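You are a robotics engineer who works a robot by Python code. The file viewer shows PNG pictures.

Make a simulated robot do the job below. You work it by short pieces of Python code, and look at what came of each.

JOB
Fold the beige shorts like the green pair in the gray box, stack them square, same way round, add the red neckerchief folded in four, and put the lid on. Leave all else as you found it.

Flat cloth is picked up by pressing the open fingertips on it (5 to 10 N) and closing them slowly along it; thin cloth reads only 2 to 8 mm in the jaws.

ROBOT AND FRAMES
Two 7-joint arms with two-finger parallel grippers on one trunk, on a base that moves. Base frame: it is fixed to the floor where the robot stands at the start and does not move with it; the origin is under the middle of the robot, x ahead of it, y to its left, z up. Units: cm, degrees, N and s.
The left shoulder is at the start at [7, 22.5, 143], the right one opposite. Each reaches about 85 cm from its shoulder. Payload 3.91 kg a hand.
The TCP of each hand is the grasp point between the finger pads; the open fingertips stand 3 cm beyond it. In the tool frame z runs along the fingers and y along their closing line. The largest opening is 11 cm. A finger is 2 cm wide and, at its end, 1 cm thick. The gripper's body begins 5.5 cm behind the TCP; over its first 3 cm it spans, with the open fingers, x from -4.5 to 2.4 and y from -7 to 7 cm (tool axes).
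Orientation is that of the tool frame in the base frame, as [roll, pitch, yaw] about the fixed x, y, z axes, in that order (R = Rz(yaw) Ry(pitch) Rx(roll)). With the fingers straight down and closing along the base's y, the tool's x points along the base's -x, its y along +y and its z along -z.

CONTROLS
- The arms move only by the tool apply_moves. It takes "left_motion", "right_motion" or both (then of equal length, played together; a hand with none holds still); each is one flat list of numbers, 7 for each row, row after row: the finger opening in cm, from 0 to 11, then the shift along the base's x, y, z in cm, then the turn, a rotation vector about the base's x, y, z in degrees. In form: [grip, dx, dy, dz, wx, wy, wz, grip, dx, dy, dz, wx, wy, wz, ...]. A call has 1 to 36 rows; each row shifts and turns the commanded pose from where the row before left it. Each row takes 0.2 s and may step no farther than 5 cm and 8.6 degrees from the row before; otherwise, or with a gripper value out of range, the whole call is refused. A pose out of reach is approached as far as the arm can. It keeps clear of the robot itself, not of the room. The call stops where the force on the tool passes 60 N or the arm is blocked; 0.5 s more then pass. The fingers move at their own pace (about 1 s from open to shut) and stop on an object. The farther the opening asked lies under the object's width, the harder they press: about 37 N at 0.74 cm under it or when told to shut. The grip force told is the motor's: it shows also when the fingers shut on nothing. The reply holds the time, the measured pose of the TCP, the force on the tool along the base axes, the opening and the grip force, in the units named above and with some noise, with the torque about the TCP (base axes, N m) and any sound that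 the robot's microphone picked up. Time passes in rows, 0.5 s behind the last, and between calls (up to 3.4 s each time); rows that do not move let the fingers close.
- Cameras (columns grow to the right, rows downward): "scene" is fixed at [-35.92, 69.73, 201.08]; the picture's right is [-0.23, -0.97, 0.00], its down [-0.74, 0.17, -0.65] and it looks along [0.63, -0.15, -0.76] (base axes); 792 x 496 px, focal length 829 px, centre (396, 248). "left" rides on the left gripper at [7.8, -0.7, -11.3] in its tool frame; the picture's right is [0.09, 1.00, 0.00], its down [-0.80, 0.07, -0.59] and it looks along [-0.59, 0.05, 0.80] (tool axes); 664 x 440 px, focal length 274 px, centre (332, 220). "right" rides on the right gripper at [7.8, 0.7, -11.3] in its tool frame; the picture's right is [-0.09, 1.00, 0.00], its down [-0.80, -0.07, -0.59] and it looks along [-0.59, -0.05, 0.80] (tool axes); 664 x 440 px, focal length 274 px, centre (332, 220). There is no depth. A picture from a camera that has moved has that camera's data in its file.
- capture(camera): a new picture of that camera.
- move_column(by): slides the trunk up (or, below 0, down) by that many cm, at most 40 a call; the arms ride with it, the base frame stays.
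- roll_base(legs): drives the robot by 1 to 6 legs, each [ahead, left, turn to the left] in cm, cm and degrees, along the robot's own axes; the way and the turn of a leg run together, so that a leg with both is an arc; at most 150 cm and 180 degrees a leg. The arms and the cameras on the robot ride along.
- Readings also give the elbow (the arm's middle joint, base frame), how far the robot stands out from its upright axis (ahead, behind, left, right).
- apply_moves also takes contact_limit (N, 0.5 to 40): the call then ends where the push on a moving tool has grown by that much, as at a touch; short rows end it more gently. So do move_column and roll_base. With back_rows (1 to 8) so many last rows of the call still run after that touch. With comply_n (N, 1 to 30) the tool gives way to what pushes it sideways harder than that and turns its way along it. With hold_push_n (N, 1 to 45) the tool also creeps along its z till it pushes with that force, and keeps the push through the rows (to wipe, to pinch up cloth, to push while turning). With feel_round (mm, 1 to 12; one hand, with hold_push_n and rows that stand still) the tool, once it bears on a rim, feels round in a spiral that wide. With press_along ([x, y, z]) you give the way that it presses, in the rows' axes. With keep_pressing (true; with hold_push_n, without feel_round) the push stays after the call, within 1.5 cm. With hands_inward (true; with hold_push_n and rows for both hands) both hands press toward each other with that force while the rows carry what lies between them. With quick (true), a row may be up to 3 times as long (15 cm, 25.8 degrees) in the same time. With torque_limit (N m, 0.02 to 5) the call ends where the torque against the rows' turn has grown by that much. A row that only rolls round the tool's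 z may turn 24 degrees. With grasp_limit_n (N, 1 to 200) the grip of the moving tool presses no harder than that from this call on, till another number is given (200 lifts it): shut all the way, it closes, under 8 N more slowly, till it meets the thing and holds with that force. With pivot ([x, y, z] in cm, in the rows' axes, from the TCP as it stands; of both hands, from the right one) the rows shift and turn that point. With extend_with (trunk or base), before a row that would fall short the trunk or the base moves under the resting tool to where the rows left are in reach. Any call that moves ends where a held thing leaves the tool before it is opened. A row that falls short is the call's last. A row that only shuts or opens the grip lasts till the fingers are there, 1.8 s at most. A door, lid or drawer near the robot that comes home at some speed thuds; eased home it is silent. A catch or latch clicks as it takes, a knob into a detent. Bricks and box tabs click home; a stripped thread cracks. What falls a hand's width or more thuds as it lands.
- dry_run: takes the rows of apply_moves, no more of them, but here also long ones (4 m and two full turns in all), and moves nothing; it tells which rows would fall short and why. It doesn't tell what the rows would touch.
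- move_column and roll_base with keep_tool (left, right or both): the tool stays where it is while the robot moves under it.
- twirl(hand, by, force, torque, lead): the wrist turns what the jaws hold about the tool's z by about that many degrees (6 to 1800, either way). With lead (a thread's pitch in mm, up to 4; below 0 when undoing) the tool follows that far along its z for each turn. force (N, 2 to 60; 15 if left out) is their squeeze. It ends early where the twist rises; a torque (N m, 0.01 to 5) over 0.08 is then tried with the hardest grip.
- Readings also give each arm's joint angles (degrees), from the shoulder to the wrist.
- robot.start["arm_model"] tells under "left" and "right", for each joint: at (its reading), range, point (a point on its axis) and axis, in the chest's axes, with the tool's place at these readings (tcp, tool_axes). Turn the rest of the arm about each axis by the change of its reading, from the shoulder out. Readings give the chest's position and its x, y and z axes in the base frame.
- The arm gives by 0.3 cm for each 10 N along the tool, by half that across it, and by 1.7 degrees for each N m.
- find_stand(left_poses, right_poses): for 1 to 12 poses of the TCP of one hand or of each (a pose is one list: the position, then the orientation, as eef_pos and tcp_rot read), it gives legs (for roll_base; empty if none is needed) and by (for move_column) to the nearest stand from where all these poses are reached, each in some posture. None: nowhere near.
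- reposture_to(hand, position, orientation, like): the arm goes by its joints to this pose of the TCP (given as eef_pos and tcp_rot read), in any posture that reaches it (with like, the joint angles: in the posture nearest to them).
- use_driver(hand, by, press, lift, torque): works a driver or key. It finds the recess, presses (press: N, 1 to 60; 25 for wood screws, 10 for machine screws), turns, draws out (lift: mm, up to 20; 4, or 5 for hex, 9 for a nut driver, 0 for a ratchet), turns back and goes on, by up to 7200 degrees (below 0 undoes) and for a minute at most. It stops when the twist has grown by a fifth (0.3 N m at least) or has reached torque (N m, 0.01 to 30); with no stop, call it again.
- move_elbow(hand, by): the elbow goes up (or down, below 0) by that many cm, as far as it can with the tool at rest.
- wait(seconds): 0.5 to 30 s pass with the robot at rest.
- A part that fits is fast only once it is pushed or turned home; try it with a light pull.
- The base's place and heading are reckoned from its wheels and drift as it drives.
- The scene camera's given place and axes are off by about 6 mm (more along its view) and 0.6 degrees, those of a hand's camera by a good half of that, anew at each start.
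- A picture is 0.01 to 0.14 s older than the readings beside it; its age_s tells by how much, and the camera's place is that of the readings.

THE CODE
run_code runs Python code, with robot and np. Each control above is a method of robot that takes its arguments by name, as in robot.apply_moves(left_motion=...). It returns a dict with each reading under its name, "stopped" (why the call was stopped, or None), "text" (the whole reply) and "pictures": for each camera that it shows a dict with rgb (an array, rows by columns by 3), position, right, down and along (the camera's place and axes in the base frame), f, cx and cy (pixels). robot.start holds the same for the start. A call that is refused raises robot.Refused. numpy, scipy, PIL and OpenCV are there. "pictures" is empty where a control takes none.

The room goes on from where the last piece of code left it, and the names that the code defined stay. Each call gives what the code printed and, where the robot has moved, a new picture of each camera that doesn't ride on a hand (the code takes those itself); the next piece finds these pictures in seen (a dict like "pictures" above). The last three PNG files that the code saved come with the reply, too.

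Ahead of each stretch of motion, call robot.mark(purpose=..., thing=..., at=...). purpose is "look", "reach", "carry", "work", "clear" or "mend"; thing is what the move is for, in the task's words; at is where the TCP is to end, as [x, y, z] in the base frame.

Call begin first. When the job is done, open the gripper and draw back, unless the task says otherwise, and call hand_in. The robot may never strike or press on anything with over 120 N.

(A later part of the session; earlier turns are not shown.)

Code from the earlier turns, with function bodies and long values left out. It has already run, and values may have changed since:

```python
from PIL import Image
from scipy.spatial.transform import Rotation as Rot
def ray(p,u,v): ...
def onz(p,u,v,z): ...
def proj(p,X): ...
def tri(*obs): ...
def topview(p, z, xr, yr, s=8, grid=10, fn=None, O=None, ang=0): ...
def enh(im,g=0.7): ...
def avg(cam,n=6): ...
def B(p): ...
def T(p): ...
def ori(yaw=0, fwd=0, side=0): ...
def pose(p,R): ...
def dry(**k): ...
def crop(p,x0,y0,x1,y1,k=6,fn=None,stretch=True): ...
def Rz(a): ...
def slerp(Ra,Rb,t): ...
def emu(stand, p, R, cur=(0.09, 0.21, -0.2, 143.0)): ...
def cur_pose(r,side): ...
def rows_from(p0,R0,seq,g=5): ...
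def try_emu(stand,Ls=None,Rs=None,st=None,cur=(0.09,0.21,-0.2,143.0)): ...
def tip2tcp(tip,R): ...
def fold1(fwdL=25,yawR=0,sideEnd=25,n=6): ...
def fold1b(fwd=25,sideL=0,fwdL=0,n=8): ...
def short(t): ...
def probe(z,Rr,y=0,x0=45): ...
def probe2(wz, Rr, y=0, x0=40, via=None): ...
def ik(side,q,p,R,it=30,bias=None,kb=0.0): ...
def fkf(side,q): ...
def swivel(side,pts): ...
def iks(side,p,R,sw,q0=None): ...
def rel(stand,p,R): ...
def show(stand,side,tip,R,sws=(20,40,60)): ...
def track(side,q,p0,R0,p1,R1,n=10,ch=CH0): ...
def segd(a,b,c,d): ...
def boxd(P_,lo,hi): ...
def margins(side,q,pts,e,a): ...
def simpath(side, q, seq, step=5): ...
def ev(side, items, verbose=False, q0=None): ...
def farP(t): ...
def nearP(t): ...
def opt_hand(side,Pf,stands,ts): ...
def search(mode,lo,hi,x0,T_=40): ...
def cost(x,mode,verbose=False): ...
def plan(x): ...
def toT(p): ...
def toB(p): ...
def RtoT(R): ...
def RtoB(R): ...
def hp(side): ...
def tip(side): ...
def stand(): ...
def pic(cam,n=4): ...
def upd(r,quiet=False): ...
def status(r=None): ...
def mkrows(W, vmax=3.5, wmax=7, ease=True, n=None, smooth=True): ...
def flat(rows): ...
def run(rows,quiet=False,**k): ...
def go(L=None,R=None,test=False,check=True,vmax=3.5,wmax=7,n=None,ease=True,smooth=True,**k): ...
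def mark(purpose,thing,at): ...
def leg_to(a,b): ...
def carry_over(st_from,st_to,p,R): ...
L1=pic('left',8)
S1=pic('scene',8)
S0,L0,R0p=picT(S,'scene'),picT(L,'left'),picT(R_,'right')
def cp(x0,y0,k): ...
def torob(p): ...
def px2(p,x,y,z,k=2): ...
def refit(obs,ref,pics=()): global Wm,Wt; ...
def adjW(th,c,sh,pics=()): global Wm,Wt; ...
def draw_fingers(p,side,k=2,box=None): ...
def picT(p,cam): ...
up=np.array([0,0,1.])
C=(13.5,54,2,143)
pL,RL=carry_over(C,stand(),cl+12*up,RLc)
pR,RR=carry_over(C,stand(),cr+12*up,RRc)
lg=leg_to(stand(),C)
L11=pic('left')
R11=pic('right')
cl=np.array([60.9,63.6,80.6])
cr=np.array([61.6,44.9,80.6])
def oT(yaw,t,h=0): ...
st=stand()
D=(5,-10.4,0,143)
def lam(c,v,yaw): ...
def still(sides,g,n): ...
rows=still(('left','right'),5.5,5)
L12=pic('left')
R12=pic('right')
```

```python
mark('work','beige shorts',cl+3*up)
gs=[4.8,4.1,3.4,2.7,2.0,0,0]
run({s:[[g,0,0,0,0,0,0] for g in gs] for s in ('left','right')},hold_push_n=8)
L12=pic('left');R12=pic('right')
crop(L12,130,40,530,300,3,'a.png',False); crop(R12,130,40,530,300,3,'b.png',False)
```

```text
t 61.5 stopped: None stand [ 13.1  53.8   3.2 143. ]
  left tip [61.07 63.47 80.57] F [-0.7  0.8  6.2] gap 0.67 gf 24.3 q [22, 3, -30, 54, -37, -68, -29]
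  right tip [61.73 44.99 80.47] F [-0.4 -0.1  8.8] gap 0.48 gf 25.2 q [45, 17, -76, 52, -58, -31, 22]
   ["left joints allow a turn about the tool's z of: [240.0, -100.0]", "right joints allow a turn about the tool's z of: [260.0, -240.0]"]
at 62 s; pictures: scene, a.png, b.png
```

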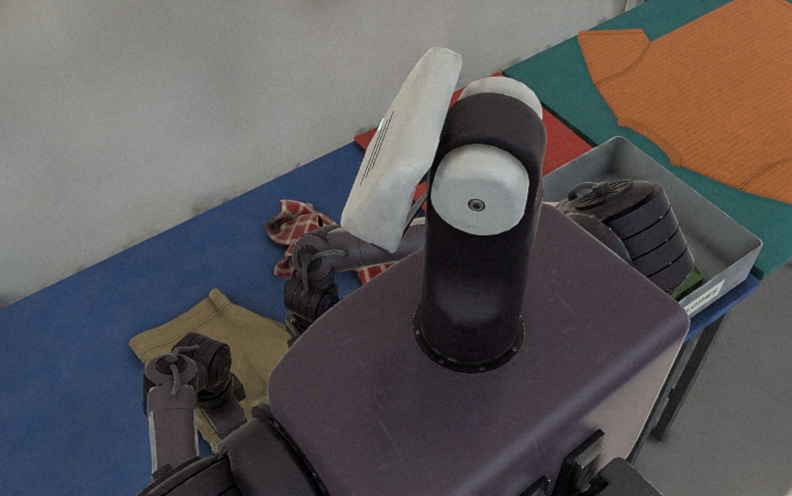

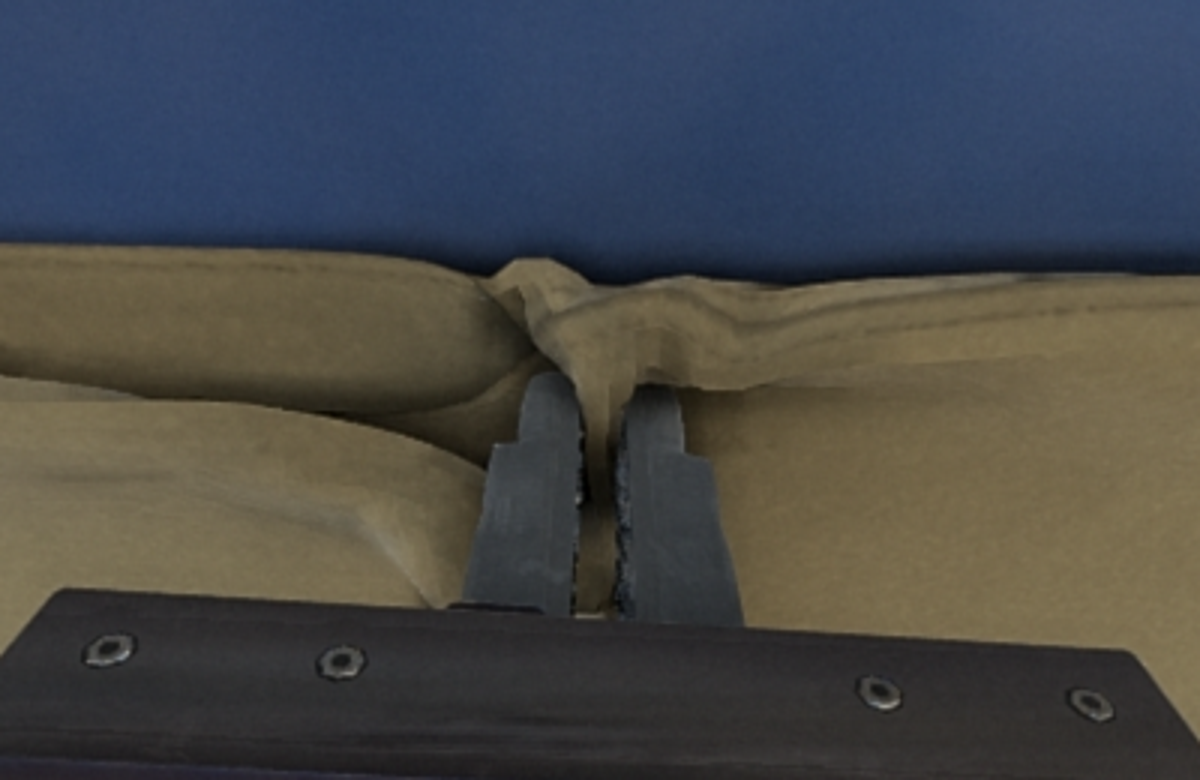

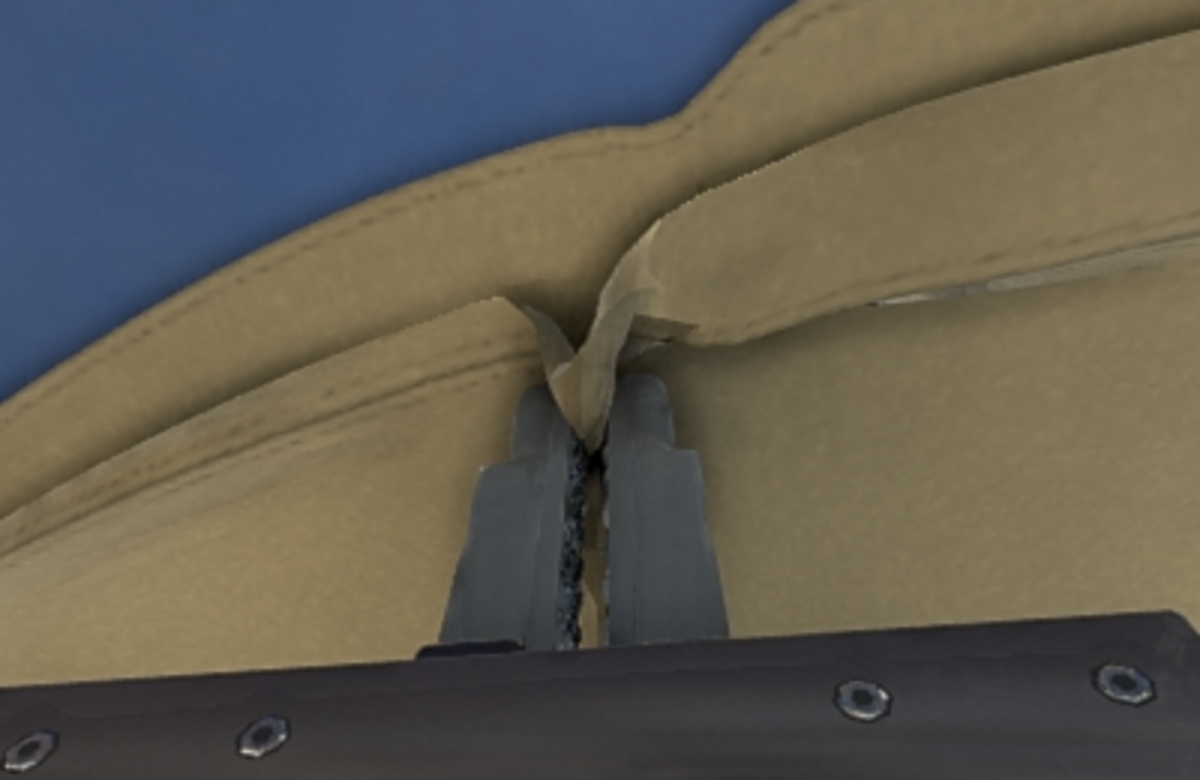

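```python
RRn=Rz(8)@Rot.from_euler('x',12,degrees=True).as_matrix()@ori(90)
print(RRn.round(2))
mark('mend','beige shorts',(61.7,41,87))
go(R=[((61.7,45,81.2),None,0.5),((61.7,45,82.3),None,4.5),((61.7,43.8,84.3),slerp(hp('right')[1],RRn,.4),4.5),((61.7,41.5,84.0),RRn,4.5)],vmax=1.2)
R13=pic('right');L13=pic('left')
crop(R13,130,40,530,300,3,'b.png',False)
Image.fromarray(enh(np.hstack([topview(R12,80.6,(50,72),(33,52),s=35,grid=1),topview(R13,80.6,(50,72),(33,52),s=35,grid=1)]))).save('c.png')
```

```text
[[ 0.14 -0.99 -0.03]
 [-0.97 -0.14  0.21]
 [-0.21  0.   -0.98]]
t 63.4 stopped: None stand [ 13.1  53.8   3.2 143. ]
  left tip [61.09 63.47 80.56] F [-1.5  1.1  7.6] gap 0.7 gf 25.5 q [22, 3, -30, 54, -37, -68, -29]
  right tip [61.55 41.33 83.66] F [-0.2 -0.2 -0.9] gap 4.51 gf 0.2 q [44, 30, -71, 63, -61, -19, 13]
   ["right joints allow a turn about the tool's z of: [260.0, -230.0]"]
at 63 s; pictures: scene, b.png, c.png
```

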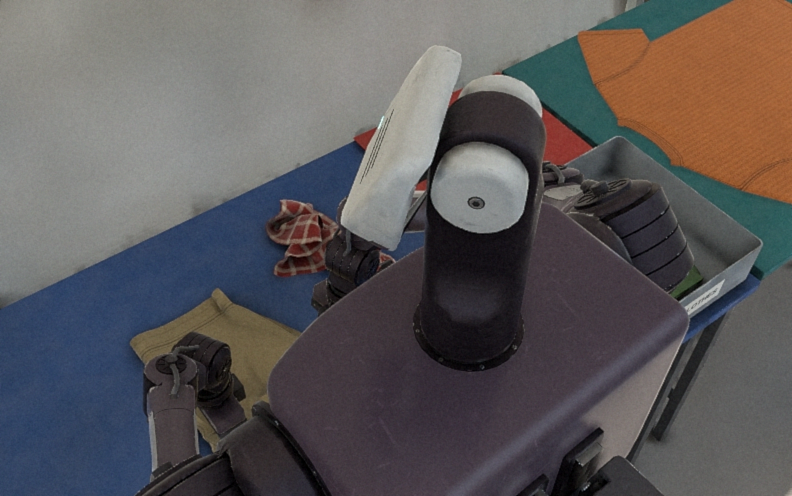

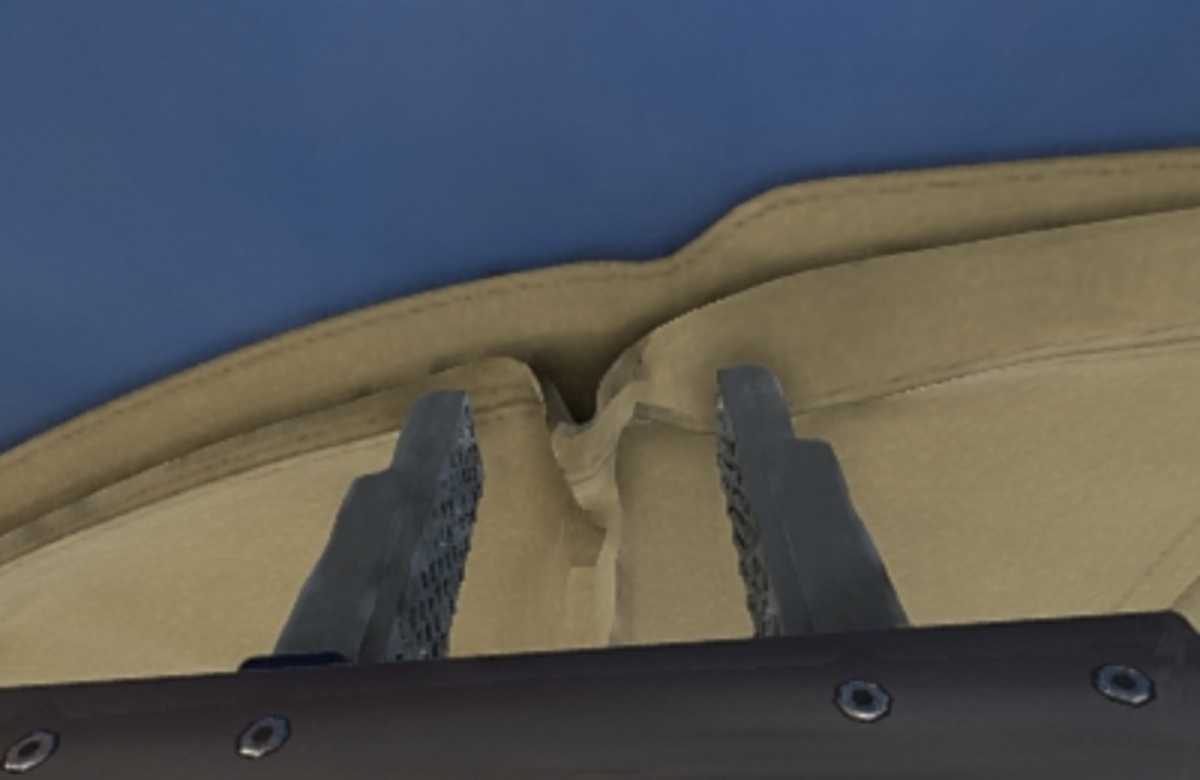

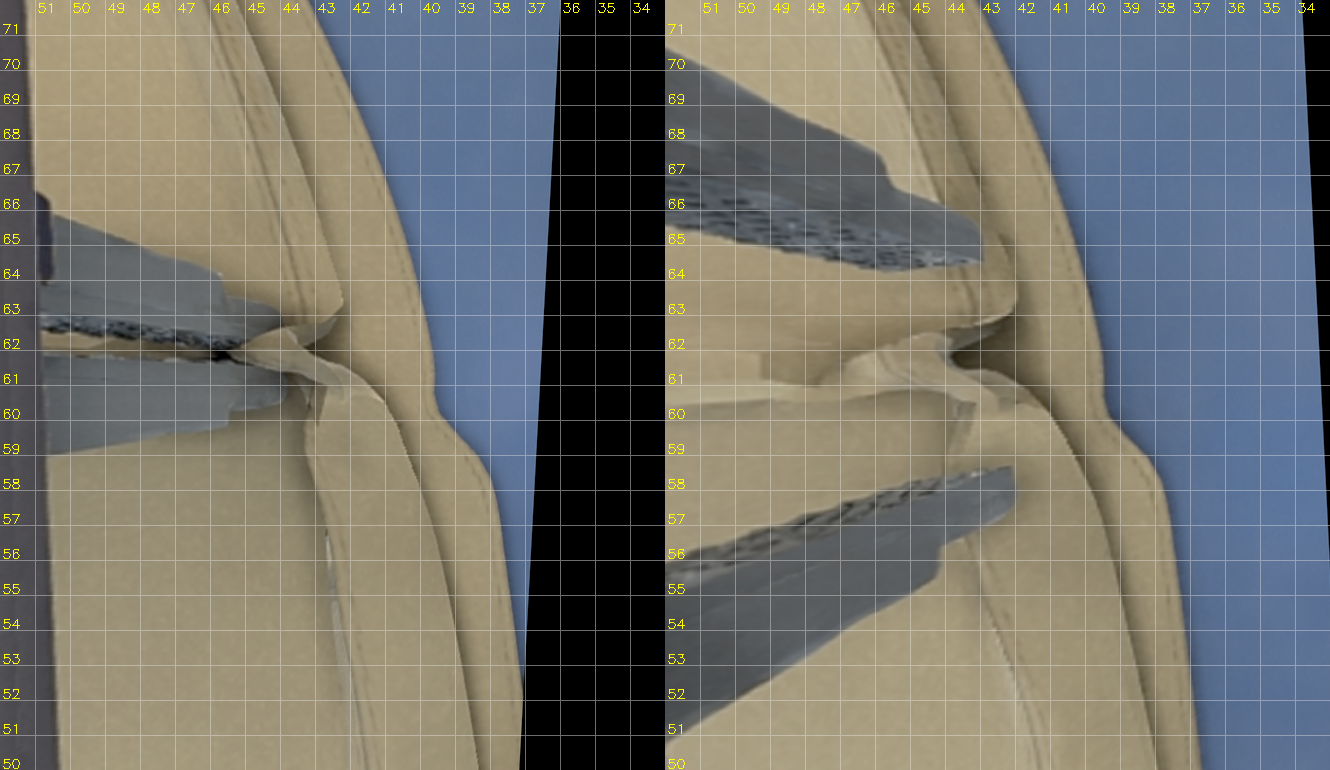

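```python
RRn=Rz(15)@Rot.from_euler('x',12,degrees=True).as_matrix()@ori(90)
mark('mend','beige shorts',(61.5,40.3,83.5))
go(R=[((61.5,40.9,80.95),RRn,4.5)],vmax=1.5)
rows=still(('right',),4.5,5); rows['right'][0][3]=-0.35
run(rows,hold_push_n=8)
R13=pic('right'); crop(R13,130,40,530,300,3,'a.png',False)
```

```text
t 64.9 stopped: None stand [ 13.1  53.8   3.2 143. ]
  left tip [61.09 63.46 80.56] F [-1.5  0.8  7.5] gap 0.67 gf 24.7 q [22, 3, -30, 54, -37, -68, -29]
  right tip [61.46 40.96 80.89] F [-0.3 -1.   0.5] gap 4.51 gf 0.1 q [44, 27, -74, 55, -58, -15, 3]
   ["right joints allow a turn about the tool's z of: [280.0, -220.0]"]
t 66.1 stopped: None stand [ 13.1  53.8   3.2 143. ]
  left tip [61.08 63.47 80.56] F [-0.7  0.7  7.1] gap 0.67 gf 24.8 q [22, 3, -30, 54, -37, -68, -29]
  right tip [61.51 40.99 80.36] F [-1.2 -3.2  8.9] gap 4.51 gf 0.0 q [44, 26, -75, 53, -57, -15, 2]
   ["right joints allow a turn about the tool's z of: [280.0, -220.0]"]
at 66 s; pictures: scene, a.png
```

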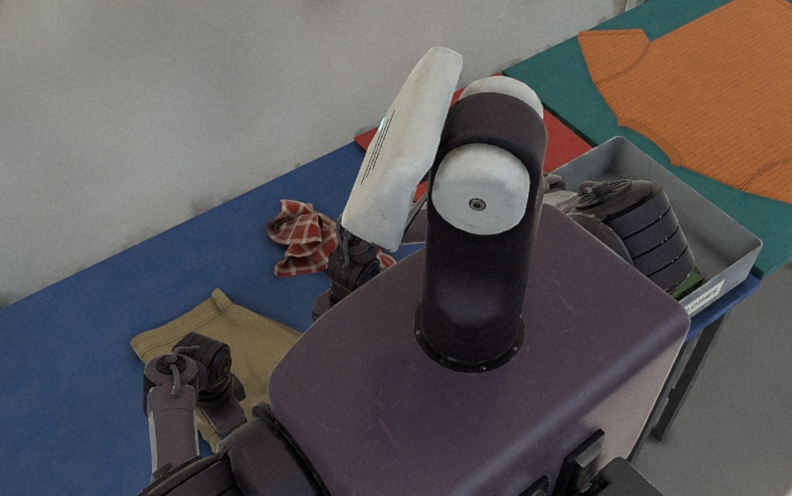

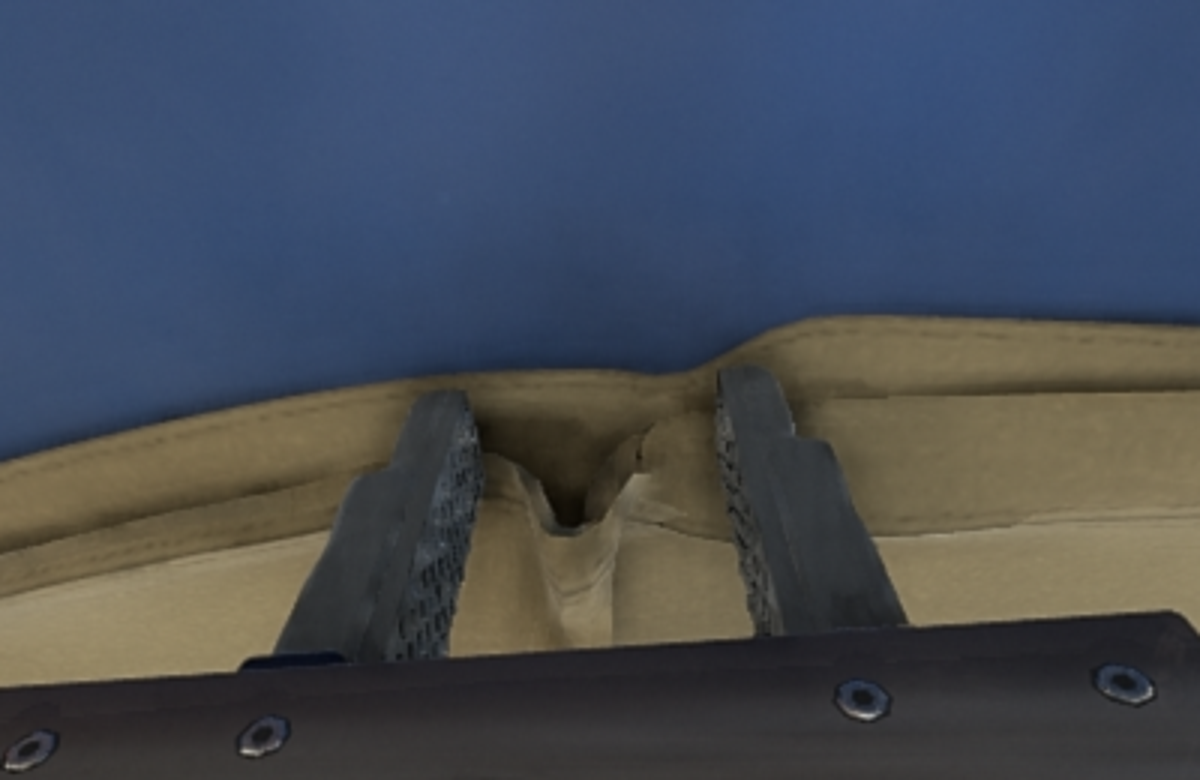

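```python
gs=[3.9,3.3,2.7,2.0,0,0]
run({'right':[[g,0,0,0,0,0,0] for g in gs]},hold_push_n=8)
R13=pic('right'); crop(R13,130,40,530,300,3,'a.png',False)
```

```text
t 68.9 stopped: None stand [ 13.1  53.8   3.2 143. ]
  left tip [61.07 63.46 80.56] F [-0.6  0.3  7.4] gap 0.67 gf 25.0 q [22, 3, -30, 54, -37, -68, -29]
  right tip [61.72 41.25 80.38] F [1.2 1.7 7.7] gap 0.6 gf 23.2 q [44, 26, -74, 53, -56, -14, 1]
   ["right joints allow a turn about the tool's z of: [280.0, -220.0]"]
at 69 s; pictures: scene, a.png
```

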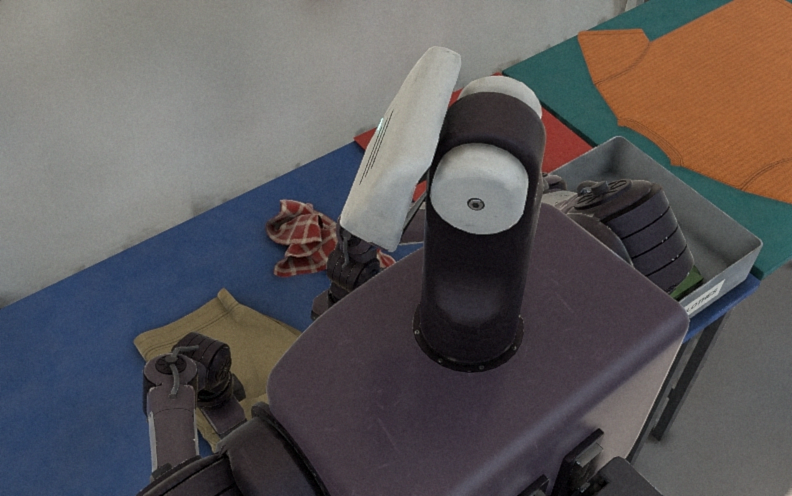

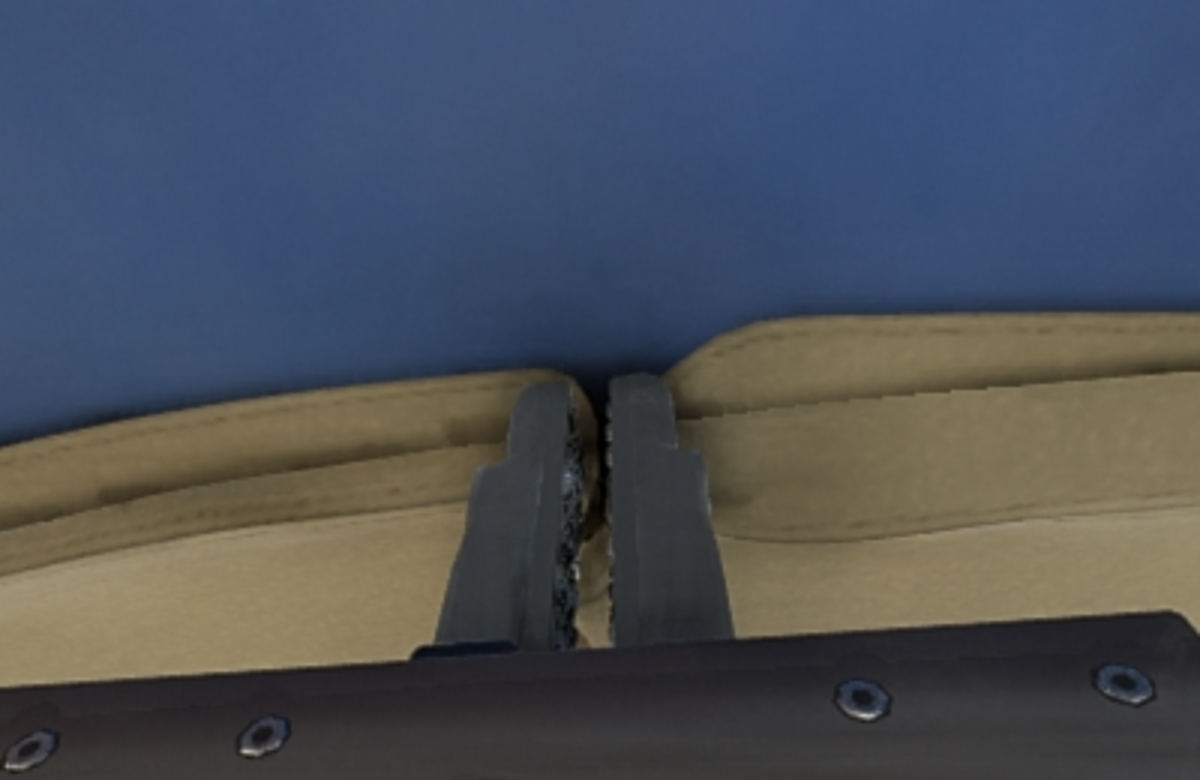

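```python
SR=Rot.from_euler('x',8,degrees=True).as_matrix()
def oR(t,h=0): return Rz(h)@Rot.from_euler('y',-t,degrees=True).as_matrix()@SR@ori(90)
def oL(t,h=0): return oT(-90,t,h)
cl=tip('left'); cr=tip('right')
mark('carry','beige shorts',cl+[0,0,14])
go([(cl+[0,0,11],oL(5,2),0)],[(cr+[0,0,11.2],oR(5,4),0)],vmax=2)
L14=pic('left');R14=pic('right');S14=pic('scene')
crop(L14,0,0,664,440,2,'a.png',False); crop(R14,0,0,664,440,2,'b.png',False)
```

```text
t 71.0 stopped: None stand [ 13.1  53.8   3.2 143. ]
  left tip [60.97 63.56 91.25] F [ 0.3 -3.8 -1. ] gap 0.65 gf 23.5 q [13, 0, -16, 80, -51, -87, -24]
  right tip [61.52 41.1  91.22] F [-1.8  4.  -1. ] gap 0.58 gf 22.0 q [44, 38, -67, 84, -68, -29, 29]
   ["left joints allow a turn about the tool's z of: [250.0, -220.0]", "right joints allow a turn about the tool's z of: [300.0, -240.0]"]
at 71 s; pictures: scene, a.png, b.png
```

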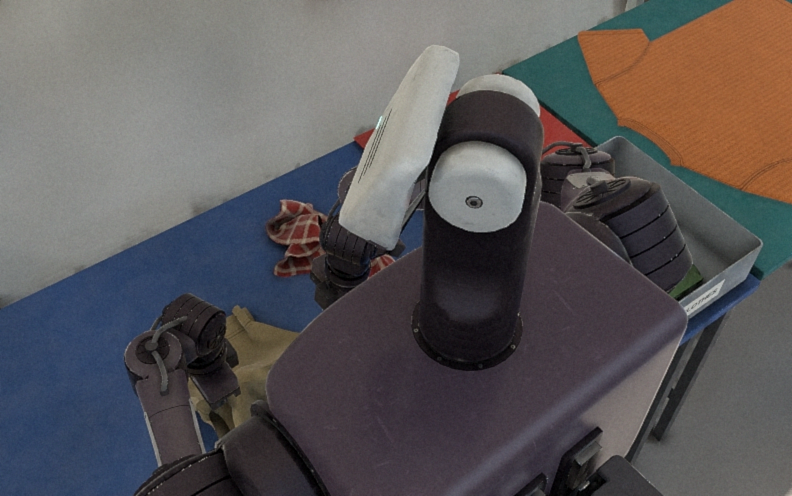

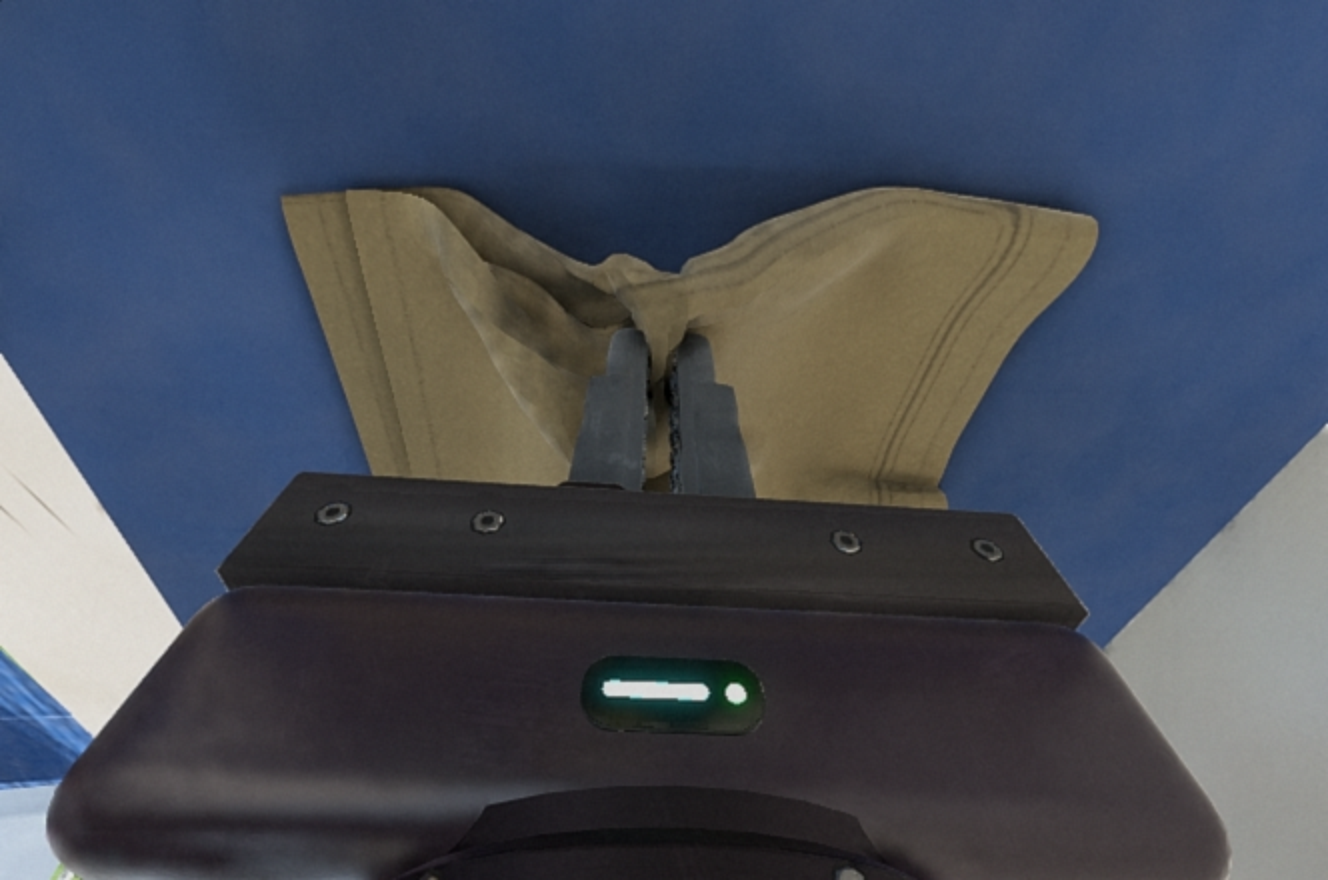

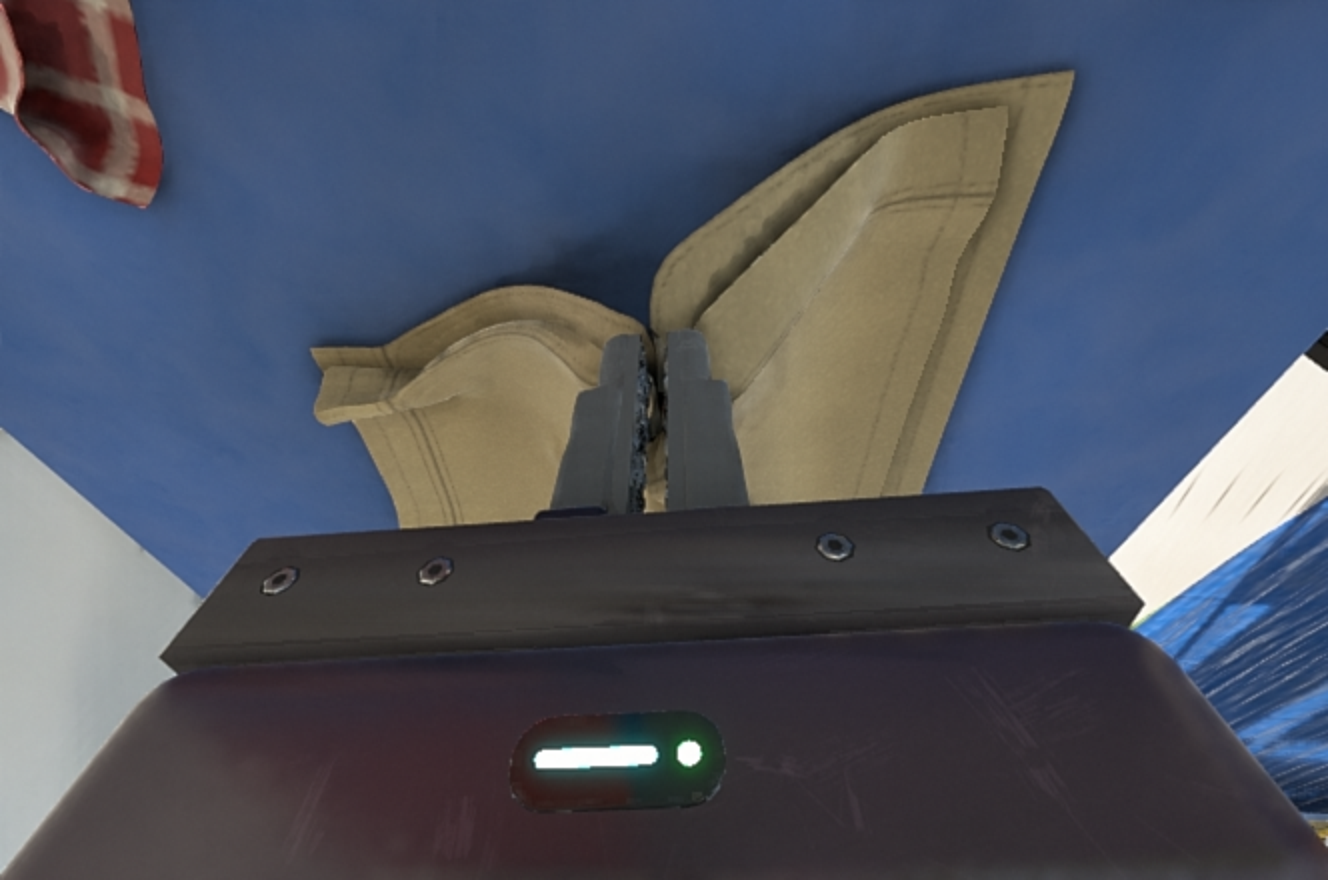

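```python
st=stand(); h=st[2]; HW=11.02
def rb(x,y,z,st=None):
    st=st or stand(); return Rz(st[2])@np.array([x,y,z])+[st[0],st[1],0]
mark('carry','beige shorts',rb(55,HW,119))
go([(rb(49.5,HW-3.3,103),oL(22,h),0),(rb(57,HW,118),oL(55,h),0)],[(rb(49.5,-HW-3.3,103.2),oR(22,h+2),0),(rb(57,-HW,118.2),oR(55,h+2),0)],vmax=2.8)
L15=pic('left');R15=pic('right');S15=pic('scene')
crop(L15,0,0,664,440,2,'a.png',False); crop(R15,0,0,664,440,2,'b.png',False)
```

```text
t 74.6 stopped: None stand [ 13.1  53.8   3.2 143. ]
  left tip [ 69.37  68.09 117.96] F [ 0.8 -1.1  0.3] gap 0.62 gf 22.7 q [33, 40, -46, 122, -34, -75, 0]
  right tip [ 70.63  45.96 118.16] F [-0.1  2.3 -2.8] gap 0.46 gf 36.9 q [51, 53, -62, 123, -39, -56, 19]
   ["left joints allow a turn about the tool's z of: [270.0, -250.0]", "right joints allow a turn about the tool's z of: [270.0, -240.0]"]
at 75 s; pictures: scene, a.png, b.png
```

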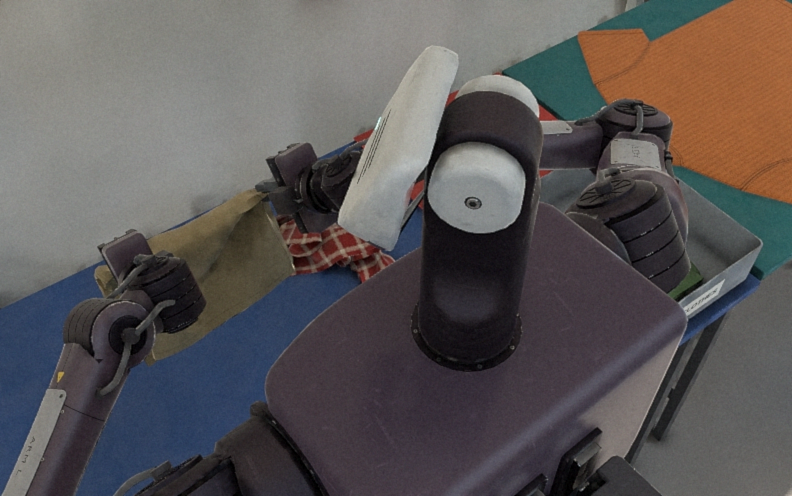

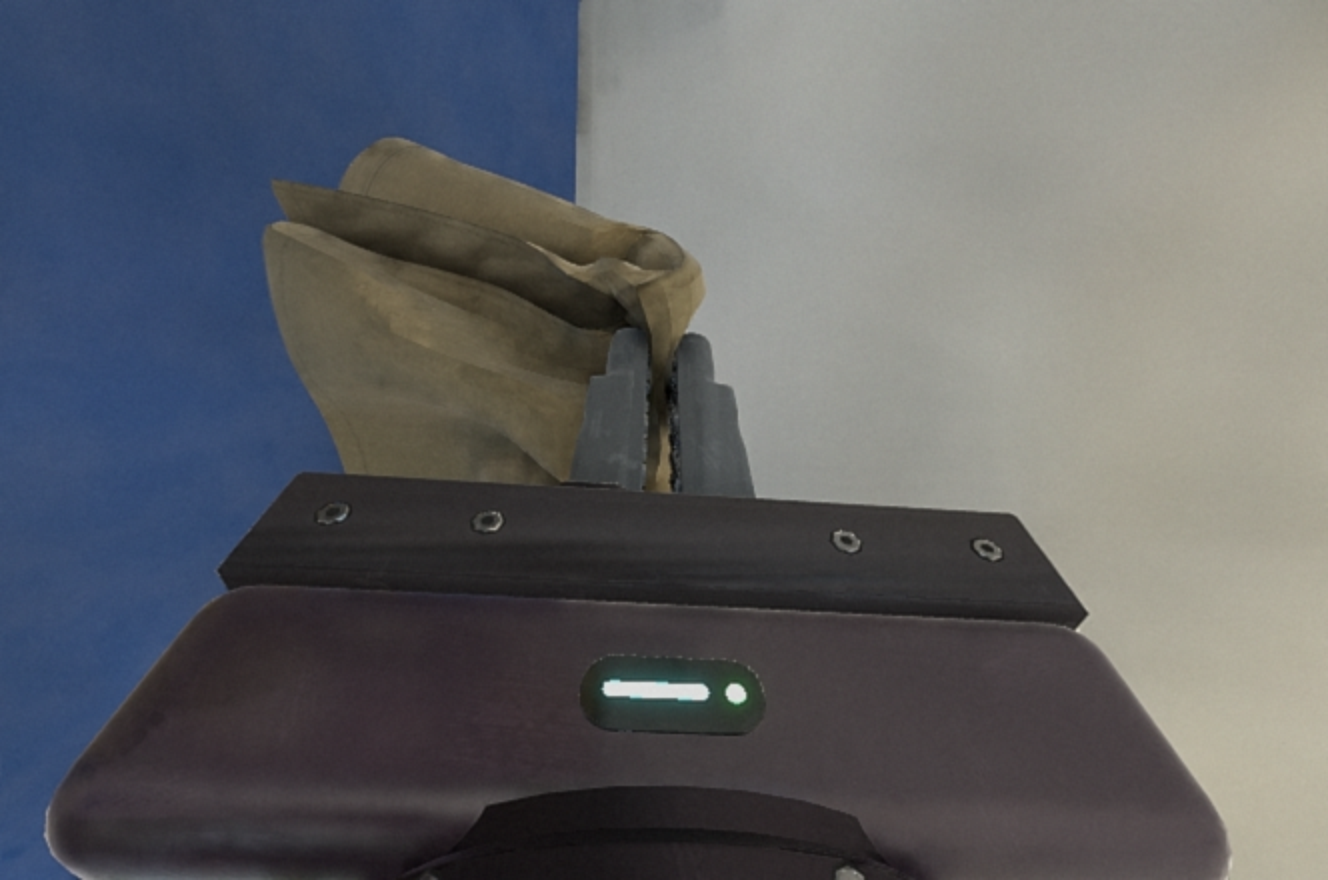

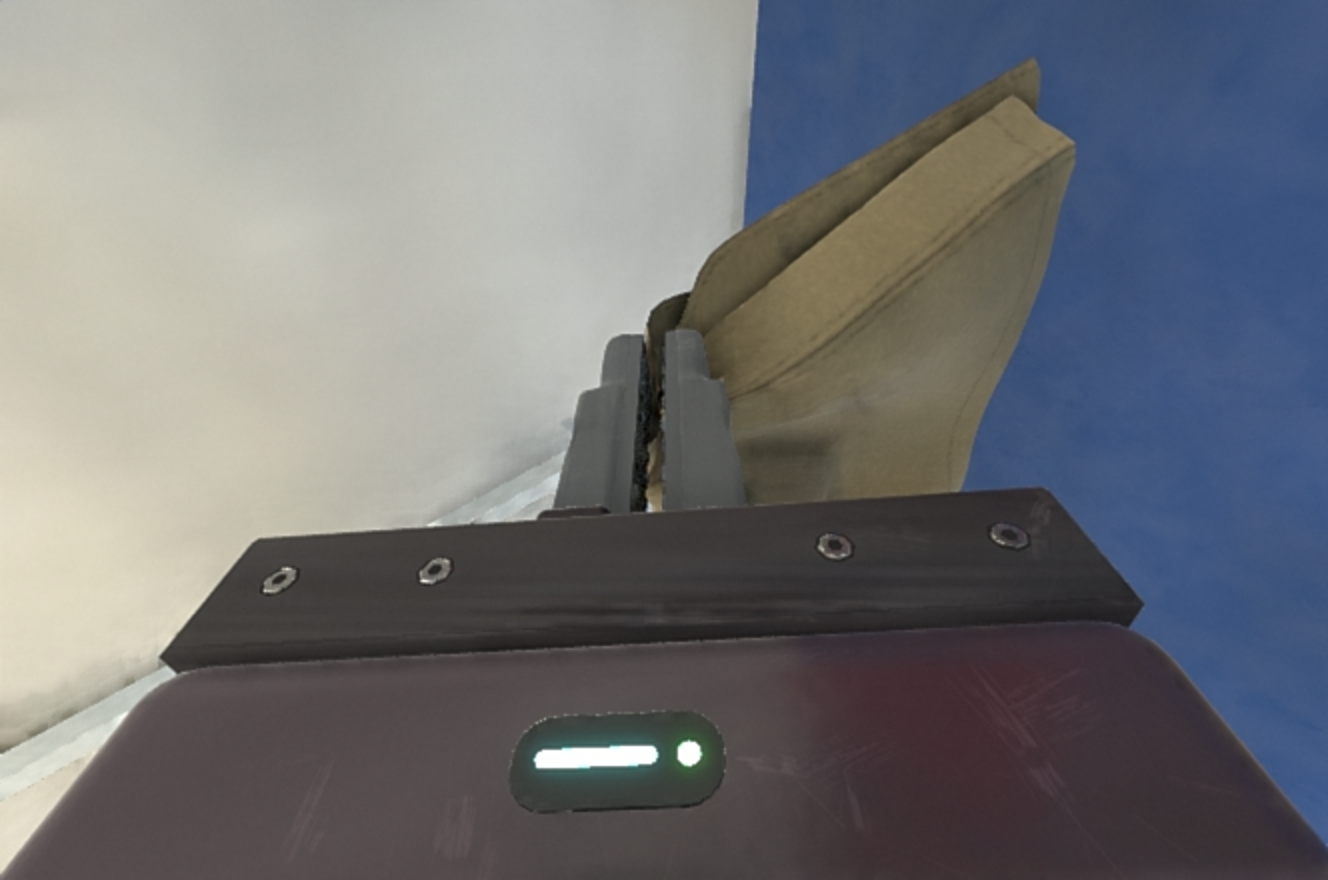

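```python
D=(5,-9.6,0)
lg=leg_to(stand(),D);print(lg)
mark('carry','beige shorts',(59.5,1.4,119.7))
upd(robot.roll_base(legs=[lg]))
L16=pic('left');R16=pic('right');S16=pic('scene',8)
crop(L16,0,0,664,440,2,'a.png',False); crop(R16,0,0,664,440,2,'b.png',False); crop(S16,440,0,792,400,3,'c.png')
```

```text
[-9.89, -63.12, -3.23]
t 79.2 stopped: None stand [  4.5  -9.3   0.  143. ]
  left tip [ 61.68   1.38 117.95] F [ 0.4 -0.3  0.2] gap 0.62 gf 22.8 q [33, 41, -46, 122, -34, -75, 0]
  right tip [ 61.55 -20.78 118.15] F [-0.   3.7 -2.5] gap 0.46 gf 37.4 q [51, 53, -63, 123, -38, -56, 18]
at 80 s; pictures: scene, a.png, b.png, c.png
```

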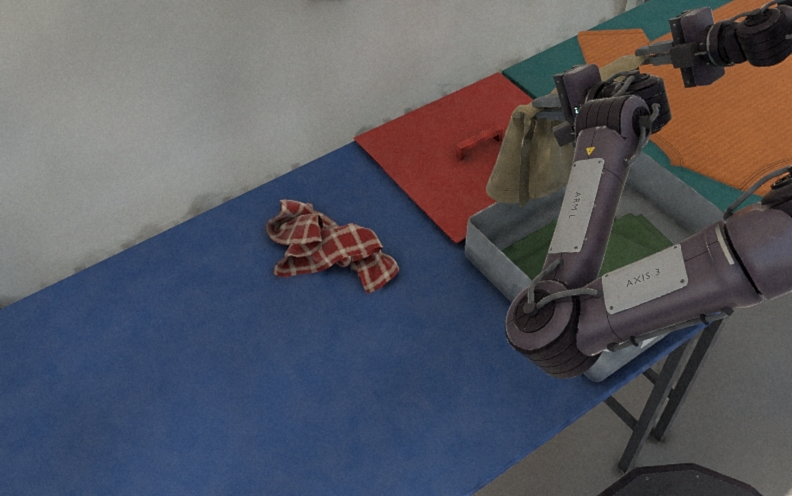

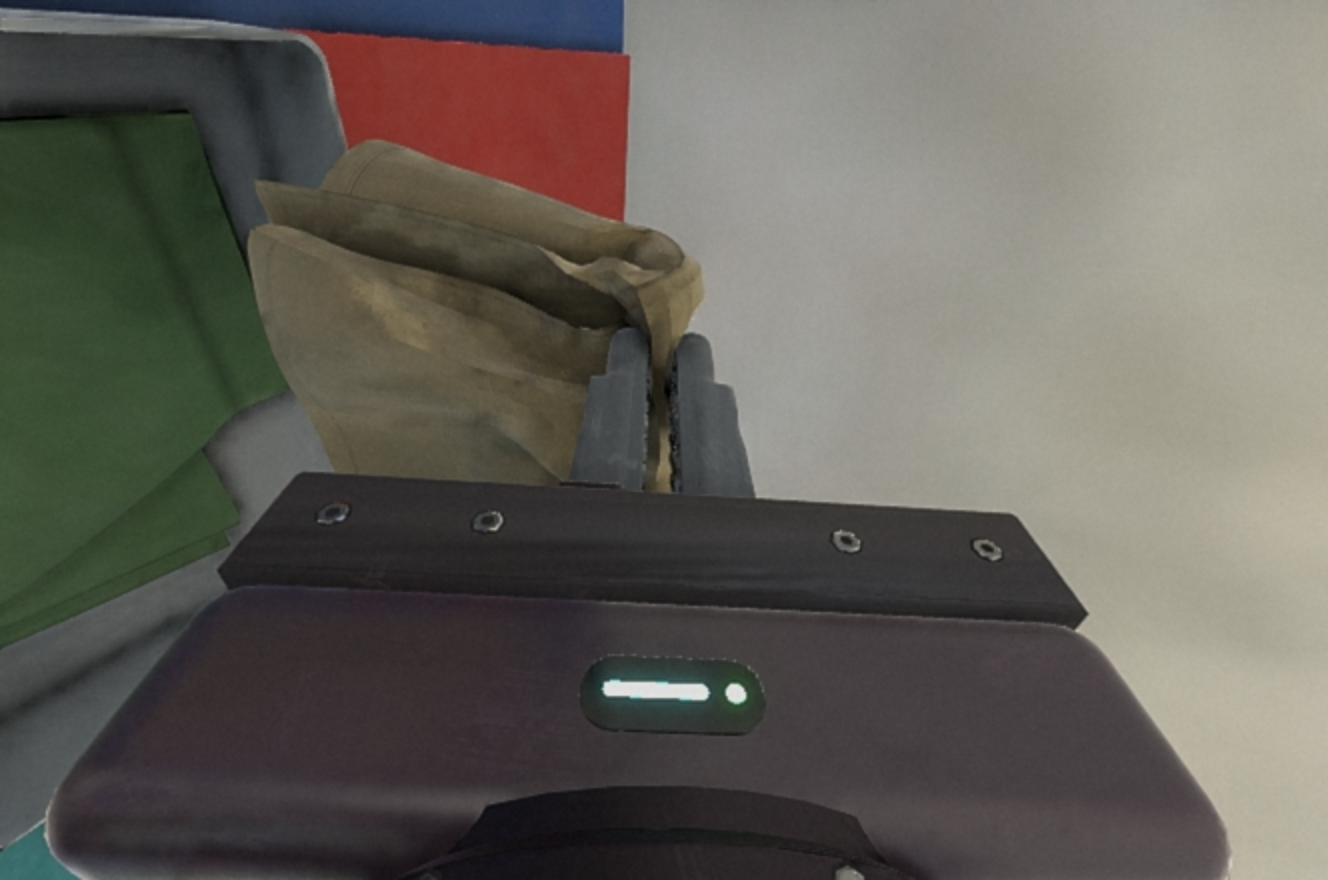

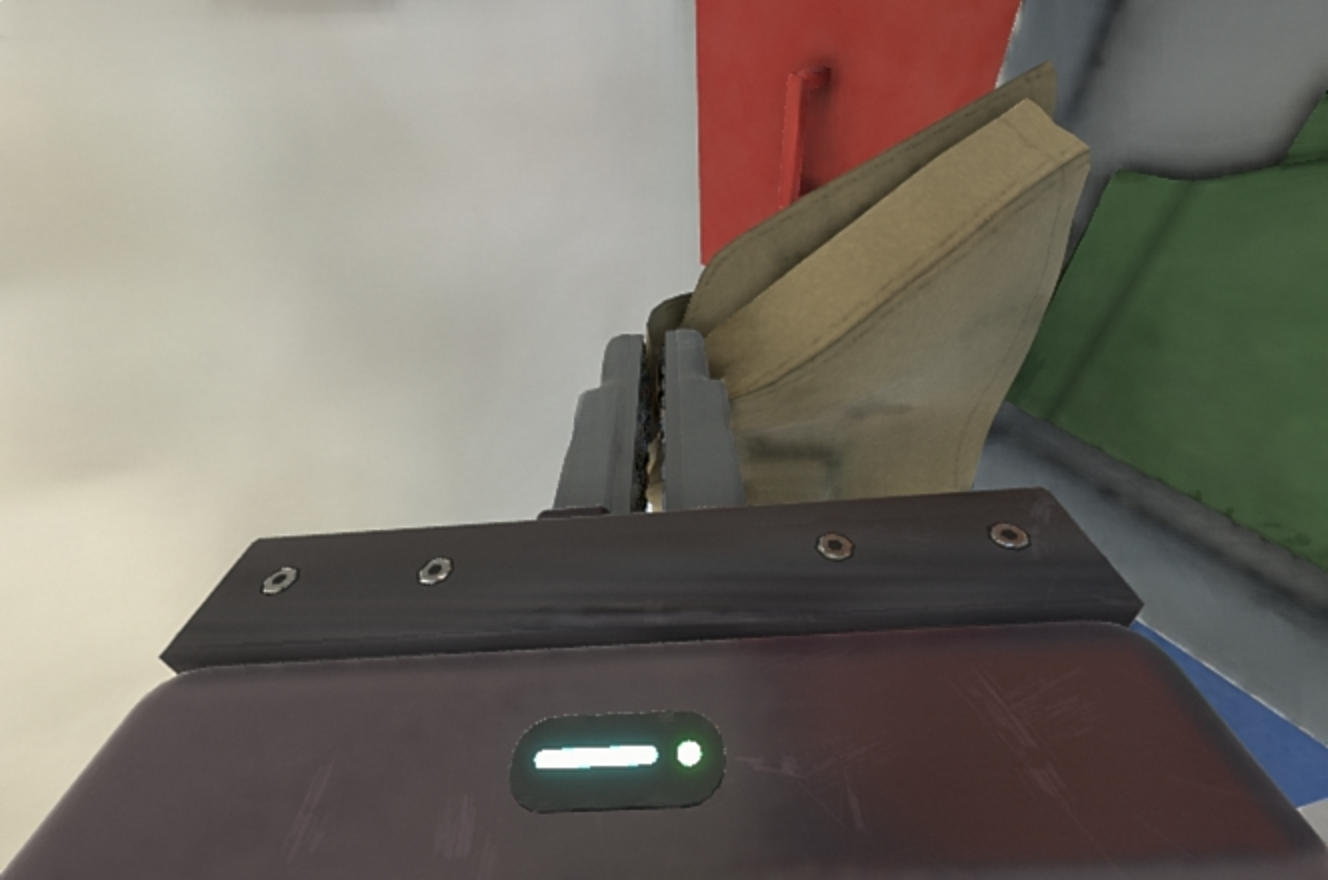

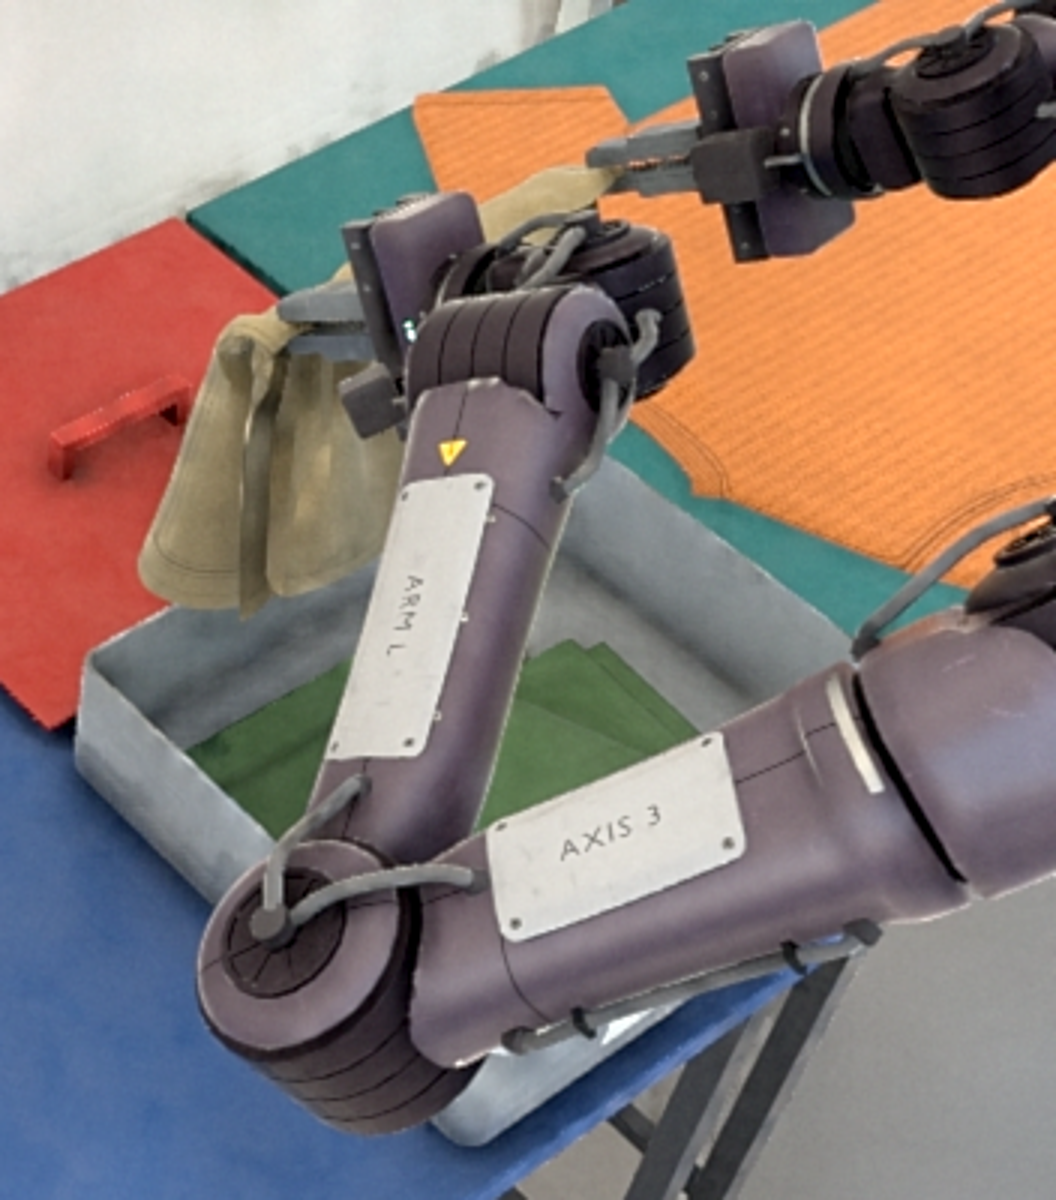

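```python
h2=lambda p,x,y:(p,x/2-.5,y/2-.5)
f=cp(440,120,5)
print('old frame: waistR',tri(h2(L1,937,445),(S1,*f(648,462)),h2(L0,165,535)))
print('old waistL z82',px2(L1,1217,187,82),'nearL',px2(R0p,1022,111,82.3),'nearR',px2(R0p,530,352,82.3))
print('new waistL',tri(h2(L16,190,112),h2(R16,1003,402)),'waistR',tri(h2(L16,293,389),h2(R16,1115,171)),'lid',tri(h2(L16,630,56),h2(R16,701,263)))
for z in (82,):
    print('L16',px2(L16,190,112,z).round(2),px2(L16,293,389,z).round(2),px2(L16,238,523,81.3).round(2),'R16',px2(R16,1003,402,z).round(2),px2(R16,1115,171,z).round(2))
print('scene hem',px2(S0,1260,427,81.3),'lid',px2(L16,630,56,81.3))
Image.fromarray(enh(np.hstack([topview(L16,82,(30,110),(-38,14),s=12,grid=5),topview(R16,82,(30,110),(-38,14),s=12,grid=5)]))).save('c.png')
g=cp(440,0,3)
print('hem inner leg',tri(h2(L16,257,180),(S16,*g(243,620))),'hem outer leg',tri(h2(L16,250,232),(S16,*g(275,592))),'waist',tri(h2(L16,372,142),(S16,*g(148,585))))
```

```text
old frame: waistR (array([ 64.54, -14.43,  81.36]), [0.21, 0.44, 0.35])
old waistL z82 [63.26328558  4.12764136 82.        ] nearL [38.16247882  3.62060199 82.3       ] nearR [ 37.79032412 -23.14732921  82.3       ]
new waistL (array([63.95,  3.15, 82.  ]), [0.41, 0.41]) waistR (array([ 64.13, -15.98,  81.81]), [0.29, 0.29]) lid (array([106.33,   6.81,  81.61]), [0.22, 0.22])
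L16 [64.38  3.15 82.  ] [ 64.38 -15.91  82.  ] [ 57.32 -25.87  81.3 ] R16 [63.53  3.03 82.  ] [ 63.77 -16.08  82.  ]
scene hem [ 57.03289237 -24.17310341  81.3       ] lid [107.08307709   6.78550235  81.3       ]
hem inner leg (array([61.46,  2.42, 95.78]), [0.14, 0.14]) hem outer leg (array([59.74,  1.45, 98.81]), [0.55, 0.55]) waist (array([69.2 ,  2.85, 92.48]), [0.1, 0.1])
at 80 s; pictures: c.png
```

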